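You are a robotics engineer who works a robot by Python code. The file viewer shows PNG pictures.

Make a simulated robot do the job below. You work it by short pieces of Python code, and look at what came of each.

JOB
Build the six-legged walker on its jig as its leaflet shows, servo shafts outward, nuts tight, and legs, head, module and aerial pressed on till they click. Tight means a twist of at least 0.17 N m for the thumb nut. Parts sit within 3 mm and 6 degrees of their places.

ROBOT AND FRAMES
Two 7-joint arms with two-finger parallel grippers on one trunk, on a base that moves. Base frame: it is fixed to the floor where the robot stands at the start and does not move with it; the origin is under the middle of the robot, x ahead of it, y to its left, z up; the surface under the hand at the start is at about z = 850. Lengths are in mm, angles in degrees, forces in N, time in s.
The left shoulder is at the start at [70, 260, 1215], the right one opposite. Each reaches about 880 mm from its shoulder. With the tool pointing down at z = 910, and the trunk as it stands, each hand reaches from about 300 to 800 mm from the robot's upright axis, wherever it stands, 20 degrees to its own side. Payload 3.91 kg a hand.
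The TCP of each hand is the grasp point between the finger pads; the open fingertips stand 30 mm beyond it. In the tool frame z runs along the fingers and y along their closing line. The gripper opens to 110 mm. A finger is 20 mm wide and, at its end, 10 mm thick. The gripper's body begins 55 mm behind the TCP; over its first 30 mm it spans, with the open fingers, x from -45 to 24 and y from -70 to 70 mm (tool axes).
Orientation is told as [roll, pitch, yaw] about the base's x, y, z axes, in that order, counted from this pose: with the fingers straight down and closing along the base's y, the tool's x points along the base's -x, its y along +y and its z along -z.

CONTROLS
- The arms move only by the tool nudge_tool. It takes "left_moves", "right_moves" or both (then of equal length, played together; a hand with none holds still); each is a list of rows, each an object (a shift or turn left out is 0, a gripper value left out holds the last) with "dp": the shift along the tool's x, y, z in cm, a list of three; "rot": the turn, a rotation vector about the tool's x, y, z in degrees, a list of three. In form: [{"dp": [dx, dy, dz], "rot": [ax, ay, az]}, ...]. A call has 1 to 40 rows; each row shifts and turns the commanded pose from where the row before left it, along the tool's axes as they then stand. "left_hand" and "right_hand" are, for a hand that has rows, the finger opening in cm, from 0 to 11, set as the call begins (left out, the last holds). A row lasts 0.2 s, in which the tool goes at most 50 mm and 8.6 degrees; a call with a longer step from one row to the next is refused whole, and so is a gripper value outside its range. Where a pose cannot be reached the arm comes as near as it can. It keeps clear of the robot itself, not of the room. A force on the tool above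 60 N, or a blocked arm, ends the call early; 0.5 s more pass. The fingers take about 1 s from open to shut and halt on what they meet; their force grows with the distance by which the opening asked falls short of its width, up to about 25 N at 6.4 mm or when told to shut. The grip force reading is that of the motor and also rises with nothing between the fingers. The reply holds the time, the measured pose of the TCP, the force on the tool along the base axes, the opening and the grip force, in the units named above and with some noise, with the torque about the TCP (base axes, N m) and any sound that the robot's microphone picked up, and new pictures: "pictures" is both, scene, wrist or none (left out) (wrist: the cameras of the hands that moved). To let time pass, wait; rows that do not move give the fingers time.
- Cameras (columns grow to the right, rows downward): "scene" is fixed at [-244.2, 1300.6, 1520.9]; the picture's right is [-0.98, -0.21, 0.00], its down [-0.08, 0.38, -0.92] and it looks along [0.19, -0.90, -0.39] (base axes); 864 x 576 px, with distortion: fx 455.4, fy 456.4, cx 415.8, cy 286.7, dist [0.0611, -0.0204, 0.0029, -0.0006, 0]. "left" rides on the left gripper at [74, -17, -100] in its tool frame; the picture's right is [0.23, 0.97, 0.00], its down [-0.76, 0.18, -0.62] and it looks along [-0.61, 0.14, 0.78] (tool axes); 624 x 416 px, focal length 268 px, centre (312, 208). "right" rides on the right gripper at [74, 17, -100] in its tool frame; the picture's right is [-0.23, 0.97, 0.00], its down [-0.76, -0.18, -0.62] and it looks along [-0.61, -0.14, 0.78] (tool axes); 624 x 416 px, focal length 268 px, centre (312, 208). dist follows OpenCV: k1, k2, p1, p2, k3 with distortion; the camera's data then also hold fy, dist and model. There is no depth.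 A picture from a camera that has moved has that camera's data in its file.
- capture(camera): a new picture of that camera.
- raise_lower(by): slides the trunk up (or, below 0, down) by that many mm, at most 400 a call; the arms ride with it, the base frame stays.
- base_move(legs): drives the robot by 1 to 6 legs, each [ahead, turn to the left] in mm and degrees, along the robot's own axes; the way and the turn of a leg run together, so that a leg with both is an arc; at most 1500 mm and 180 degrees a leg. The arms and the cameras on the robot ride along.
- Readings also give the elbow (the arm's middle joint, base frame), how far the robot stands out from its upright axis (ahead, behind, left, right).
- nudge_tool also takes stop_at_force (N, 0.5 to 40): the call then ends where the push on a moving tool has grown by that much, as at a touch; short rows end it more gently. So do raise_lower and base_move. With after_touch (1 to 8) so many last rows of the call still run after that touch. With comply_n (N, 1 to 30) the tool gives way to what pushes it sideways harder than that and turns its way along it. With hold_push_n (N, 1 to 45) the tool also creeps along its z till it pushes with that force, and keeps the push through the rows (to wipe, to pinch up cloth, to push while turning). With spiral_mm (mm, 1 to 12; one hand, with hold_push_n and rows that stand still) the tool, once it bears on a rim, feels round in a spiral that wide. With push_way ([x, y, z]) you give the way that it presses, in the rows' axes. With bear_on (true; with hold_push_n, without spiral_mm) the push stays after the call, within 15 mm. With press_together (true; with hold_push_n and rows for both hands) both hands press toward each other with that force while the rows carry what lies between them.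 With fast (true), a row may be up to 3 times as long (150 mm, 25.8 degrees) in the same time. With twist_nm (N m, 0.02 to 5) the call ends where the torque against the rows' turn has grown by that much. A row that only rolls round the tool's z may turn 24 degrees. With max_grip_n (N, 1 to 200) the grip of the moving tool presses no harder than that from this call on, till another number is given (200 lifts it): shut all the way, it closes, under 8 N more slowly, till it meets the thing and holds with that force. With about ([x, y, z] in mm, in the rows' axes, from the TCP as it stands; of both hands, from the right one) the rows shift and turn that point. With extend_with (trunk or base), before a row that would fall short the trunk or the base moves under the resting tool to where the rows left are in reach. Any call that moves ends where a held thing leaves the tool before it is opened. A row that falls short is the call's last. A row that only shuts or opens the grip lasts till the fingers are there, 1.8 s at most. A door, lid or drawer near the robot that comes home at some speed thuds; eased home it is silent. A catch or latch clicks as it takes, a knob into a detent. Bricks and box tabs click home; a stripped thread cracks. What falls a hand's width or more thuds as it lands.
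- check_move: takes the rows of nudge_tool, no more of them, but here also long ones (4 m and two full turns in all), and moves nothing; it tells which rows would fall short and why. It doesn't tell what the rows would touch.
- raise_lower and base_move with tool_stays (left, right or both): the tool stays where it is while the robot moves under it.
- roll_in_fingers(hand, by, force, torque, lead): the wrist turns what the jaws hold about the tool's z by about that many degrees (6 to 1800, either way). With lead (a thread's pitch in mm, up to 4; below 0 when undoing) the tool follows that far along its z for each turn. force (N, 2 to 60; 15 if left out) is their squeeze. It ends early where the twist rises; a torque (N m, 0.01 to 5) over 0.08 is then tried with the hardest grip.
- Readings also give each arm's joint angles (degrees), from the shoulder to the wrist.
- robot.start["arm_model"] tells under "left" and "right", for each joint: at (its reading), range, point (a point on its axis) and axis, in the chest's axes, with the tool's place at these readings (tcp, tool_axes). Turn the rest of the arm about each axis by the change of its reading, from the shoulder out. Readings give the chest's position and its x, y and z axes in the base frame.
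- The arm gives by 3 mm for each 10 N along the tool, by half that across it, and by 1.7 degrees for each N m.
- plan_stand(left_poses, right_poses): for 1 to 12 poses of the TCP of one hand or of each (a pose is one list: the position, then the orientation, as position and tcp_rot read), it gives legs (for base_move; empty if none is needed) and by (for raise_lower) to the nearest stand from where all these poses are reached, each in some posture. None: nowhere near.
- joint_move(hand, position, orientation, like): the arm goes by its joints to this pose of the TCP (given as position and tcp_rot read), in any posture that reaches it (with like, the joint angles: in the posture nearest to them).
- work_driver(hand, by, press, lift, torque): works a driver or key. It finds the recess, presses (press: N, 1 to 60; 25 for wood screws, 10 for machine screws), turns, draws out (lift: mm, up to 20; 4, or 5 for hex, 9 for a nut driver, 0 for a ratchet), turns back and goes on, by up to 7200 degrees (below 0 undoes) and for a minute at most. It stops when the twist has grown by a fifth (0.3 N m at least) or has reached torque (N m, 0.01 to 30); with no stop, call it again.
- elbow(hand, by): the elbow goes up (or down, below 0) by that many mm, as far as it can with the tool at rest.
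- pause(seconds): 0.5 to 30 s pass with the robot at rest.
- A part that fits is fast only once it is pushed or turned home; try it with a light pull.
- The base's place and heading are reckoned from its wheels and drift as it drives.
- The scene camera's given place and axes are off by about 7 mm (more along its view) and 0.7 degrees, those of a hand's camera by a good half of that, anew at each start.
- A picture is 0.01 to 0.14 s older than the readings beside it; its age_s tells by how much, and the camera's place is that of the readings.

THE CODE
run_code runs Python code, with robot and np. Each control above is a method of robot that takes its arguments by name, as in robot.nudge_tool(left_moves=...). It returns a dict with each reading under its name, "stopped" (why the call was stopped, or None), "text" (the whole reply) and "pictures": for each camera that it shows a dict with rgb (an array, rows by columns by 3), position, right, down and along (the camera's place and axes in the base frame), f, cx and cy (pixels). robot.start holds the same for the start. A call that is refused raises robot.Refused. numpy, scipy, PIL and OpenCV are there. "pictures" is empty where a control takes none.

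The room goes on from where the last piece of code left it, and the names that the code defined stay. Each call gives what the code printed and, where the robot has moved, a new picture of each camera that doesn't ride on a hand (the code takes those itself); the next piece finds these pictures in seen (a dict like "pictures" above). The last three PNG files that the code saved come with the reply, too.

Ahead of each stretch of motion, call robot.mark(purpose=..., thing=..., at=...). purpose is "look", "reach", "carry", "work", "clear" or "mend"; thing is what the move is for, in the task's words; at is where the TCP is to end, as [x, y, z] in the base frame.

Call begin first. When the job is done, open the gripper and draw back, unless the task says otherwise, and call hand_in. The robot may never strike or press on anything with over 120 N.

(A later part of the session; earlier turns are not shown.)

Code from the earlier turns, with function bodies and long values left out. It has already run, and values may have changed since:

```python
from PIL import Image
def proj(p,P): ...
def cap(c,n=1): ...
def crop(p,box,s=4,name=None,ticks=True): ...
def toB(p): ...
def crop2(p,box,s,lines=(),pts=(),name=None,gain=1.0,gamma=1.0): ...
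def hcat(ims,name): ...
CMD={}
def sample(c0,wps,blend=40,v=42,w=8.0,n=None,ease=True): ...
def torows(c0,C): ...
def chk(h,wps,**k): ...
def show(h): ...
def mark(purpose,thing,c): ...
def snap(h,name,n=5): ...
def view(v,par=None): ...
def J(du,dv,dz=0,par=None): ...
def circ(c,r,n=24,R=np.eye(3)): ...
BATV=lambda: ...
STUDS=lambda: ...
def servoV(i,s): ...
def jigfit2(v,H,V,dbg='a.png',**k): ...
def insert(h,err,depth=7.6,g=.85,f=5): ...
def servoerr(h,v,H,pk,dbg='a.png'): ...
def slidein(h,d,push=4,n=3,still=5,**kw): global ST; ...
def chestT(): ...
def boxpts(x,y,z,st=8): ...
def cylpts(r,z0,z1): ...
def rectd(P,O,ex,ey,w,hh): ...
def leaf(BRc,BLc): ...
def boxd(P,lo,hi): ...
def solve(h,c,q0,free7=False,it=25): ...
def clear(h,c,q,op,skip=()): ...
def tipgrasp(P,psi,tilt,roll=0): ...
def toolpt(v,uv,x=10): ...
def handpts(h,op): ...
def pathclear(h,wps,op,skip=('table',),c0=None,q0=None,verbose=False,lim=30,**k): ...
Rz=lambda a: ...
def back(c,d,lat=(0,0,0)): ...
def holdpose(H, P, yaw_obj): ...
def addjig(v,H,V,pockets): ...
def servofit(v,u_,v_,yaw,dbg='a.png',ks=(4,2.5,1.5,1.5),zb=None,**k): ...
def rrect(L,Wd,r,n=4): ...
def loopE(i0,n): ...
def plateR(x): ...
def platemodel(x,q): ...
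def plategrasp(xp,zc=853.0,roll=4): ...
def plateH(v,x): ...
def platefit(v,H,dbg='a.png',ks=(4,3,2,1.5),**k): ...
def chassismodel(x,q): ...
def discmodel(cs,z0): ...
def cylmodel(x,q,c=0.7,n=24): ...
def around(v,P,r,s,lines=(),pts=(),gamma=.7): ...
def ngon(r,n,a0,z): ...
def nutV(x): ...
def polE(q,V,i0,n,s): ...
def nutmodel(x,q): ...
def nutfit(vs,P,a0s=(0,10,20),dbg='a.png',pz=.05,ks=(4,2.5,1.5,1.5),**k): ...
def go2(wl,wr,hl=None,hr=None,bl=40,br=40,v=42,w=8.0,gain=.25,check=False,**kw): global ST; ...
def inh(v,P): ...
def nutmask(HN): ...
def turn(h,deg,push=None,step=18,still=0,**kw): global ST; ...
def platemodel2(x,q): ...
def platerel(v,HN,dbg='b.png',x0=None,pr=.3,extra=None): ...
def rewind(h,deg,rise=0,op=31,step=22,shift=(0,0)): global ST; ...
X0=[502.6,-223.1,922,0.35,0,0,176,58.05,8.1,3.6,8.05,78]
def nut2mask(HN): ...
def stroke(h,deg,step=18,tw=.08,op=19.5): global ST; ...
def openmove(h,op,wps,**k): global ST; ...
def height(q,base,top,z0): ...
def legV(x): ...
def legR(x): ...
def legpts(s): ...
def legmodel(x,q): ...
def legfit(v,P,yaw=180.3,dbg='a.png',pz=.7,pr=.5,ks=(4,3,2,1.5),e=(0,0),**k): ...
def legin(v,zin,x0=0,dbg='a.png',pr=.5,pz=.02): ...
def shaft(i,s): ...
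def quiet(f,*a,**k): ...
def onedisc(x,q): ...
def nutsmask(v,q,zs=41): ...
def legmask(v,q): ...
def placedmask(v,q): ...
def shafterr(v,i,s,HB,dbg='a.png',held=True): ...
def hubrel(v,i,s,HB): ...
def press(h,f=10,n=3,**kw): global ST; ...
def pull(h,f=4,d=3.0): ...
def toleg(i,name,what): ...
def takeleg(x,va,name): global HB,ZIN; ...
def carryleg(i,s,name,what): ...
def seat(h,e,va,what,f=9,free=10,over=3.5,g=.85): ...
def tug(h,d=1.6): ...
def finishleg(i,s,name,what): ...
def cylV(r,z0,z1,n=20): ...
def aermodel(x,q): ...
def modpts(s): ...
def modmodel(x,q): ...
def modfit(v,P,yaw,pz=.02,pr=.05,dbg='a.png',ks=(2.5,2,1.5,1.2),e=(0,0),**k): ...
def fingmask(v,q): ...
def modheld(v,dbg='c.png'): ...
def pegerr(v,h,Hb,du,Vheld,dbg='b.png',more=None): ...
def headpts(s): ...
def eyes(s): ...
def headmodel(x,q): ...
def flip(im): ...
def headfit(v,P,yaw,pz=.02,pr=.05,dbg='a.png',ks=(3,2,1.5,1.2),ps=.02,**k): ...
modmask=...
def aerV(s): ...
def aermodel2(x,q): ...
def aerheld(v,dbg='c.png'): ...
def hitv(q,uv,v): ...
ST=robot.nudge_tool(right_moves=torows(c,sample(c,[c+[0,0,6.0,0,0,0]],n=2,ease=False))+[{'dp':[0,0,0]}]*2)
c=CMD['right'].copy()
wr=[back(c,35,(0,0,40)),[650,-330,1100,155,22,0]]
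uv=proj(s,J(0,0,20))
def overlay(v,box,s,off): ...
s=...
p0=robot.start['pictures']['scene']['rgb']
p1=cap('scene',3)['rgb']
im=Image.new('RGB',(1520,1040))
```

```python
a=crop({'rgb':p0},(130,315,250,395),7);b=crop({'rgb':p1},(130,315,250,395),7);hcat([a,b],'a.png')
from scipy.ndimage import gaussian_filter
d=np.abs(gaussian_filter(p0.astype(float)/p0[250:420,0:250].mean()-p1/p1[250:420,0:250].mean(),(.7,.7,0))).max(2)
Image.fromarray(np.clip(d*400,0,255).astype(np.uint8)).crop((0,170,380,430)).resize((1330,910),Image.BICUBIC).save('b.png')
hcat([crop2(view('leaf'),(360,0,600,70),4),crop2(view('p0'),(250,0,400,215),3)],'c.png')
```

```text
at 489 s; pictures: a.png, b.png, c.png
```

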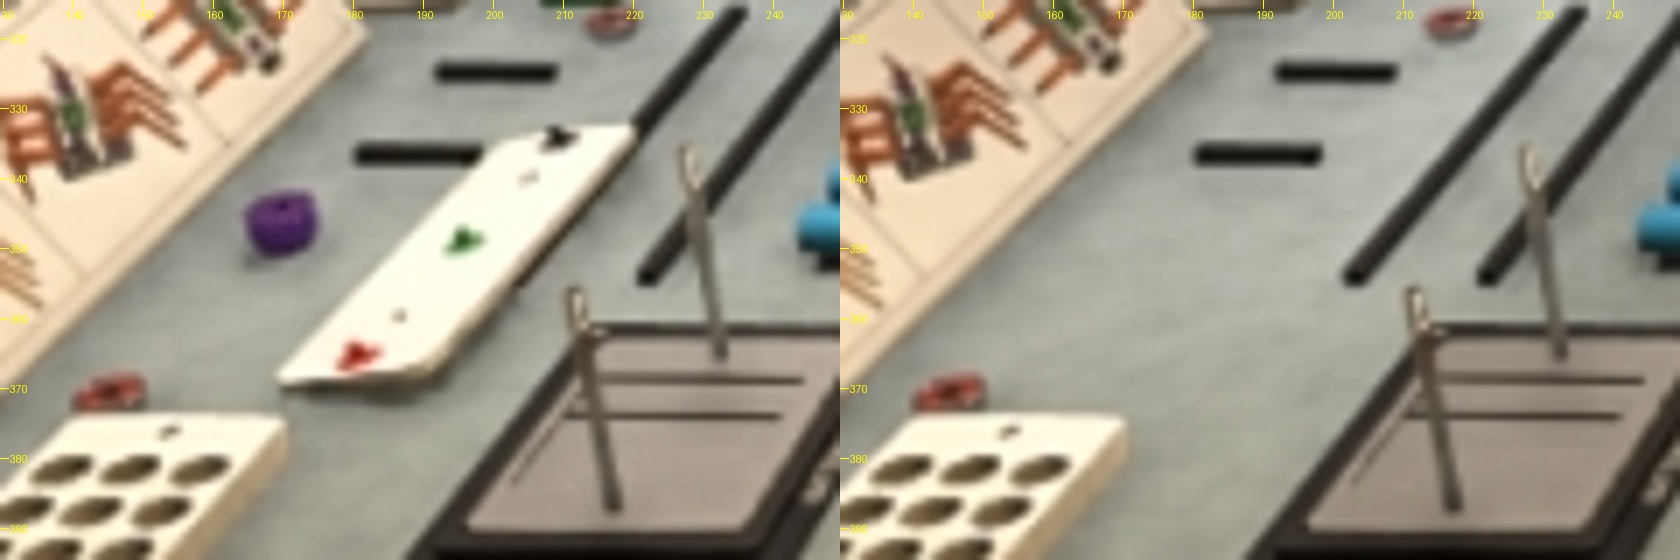

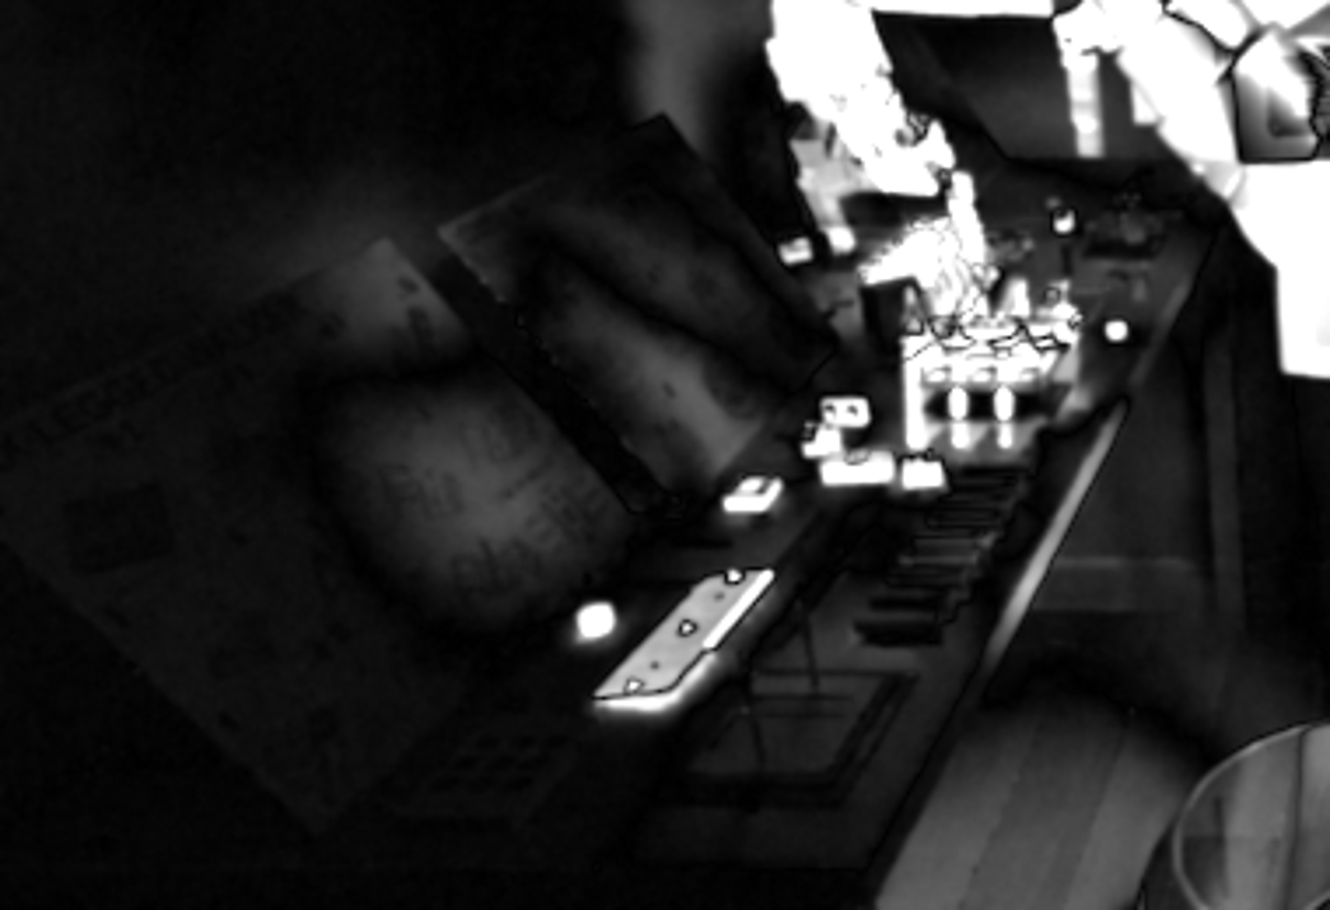

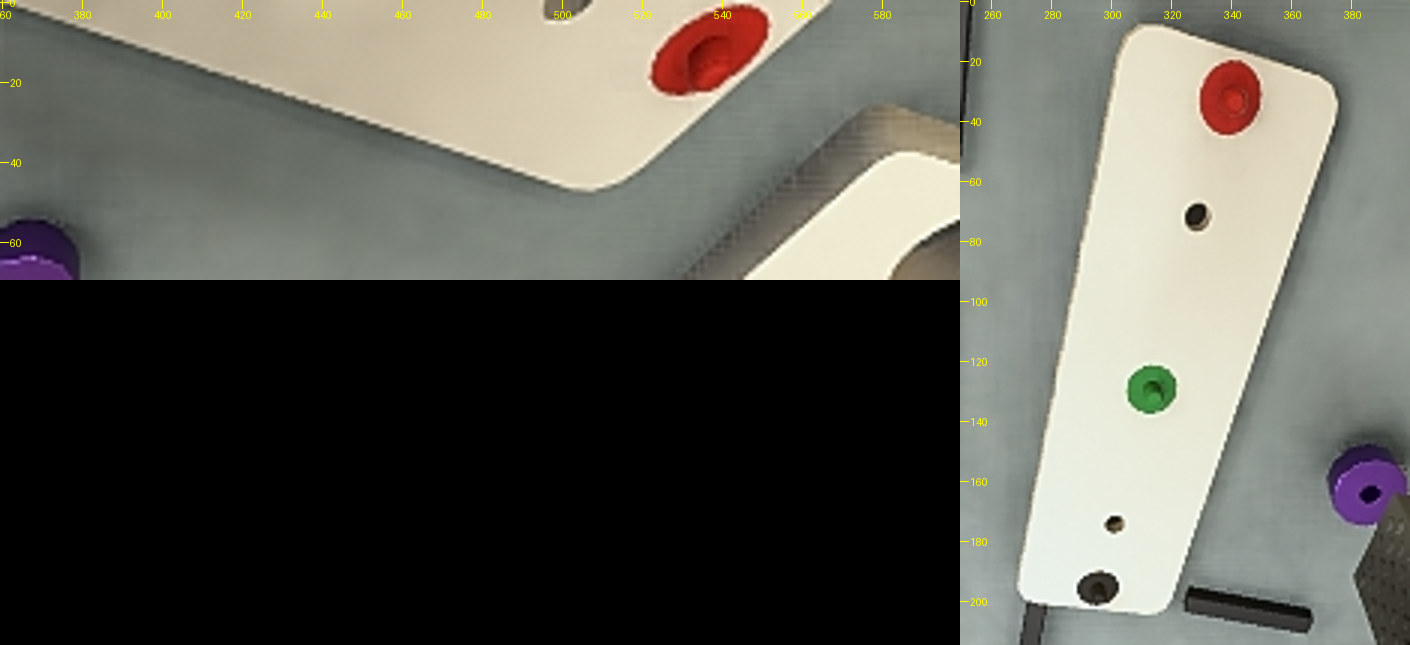

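Request:
hand_in()

```text
Handed in.
```

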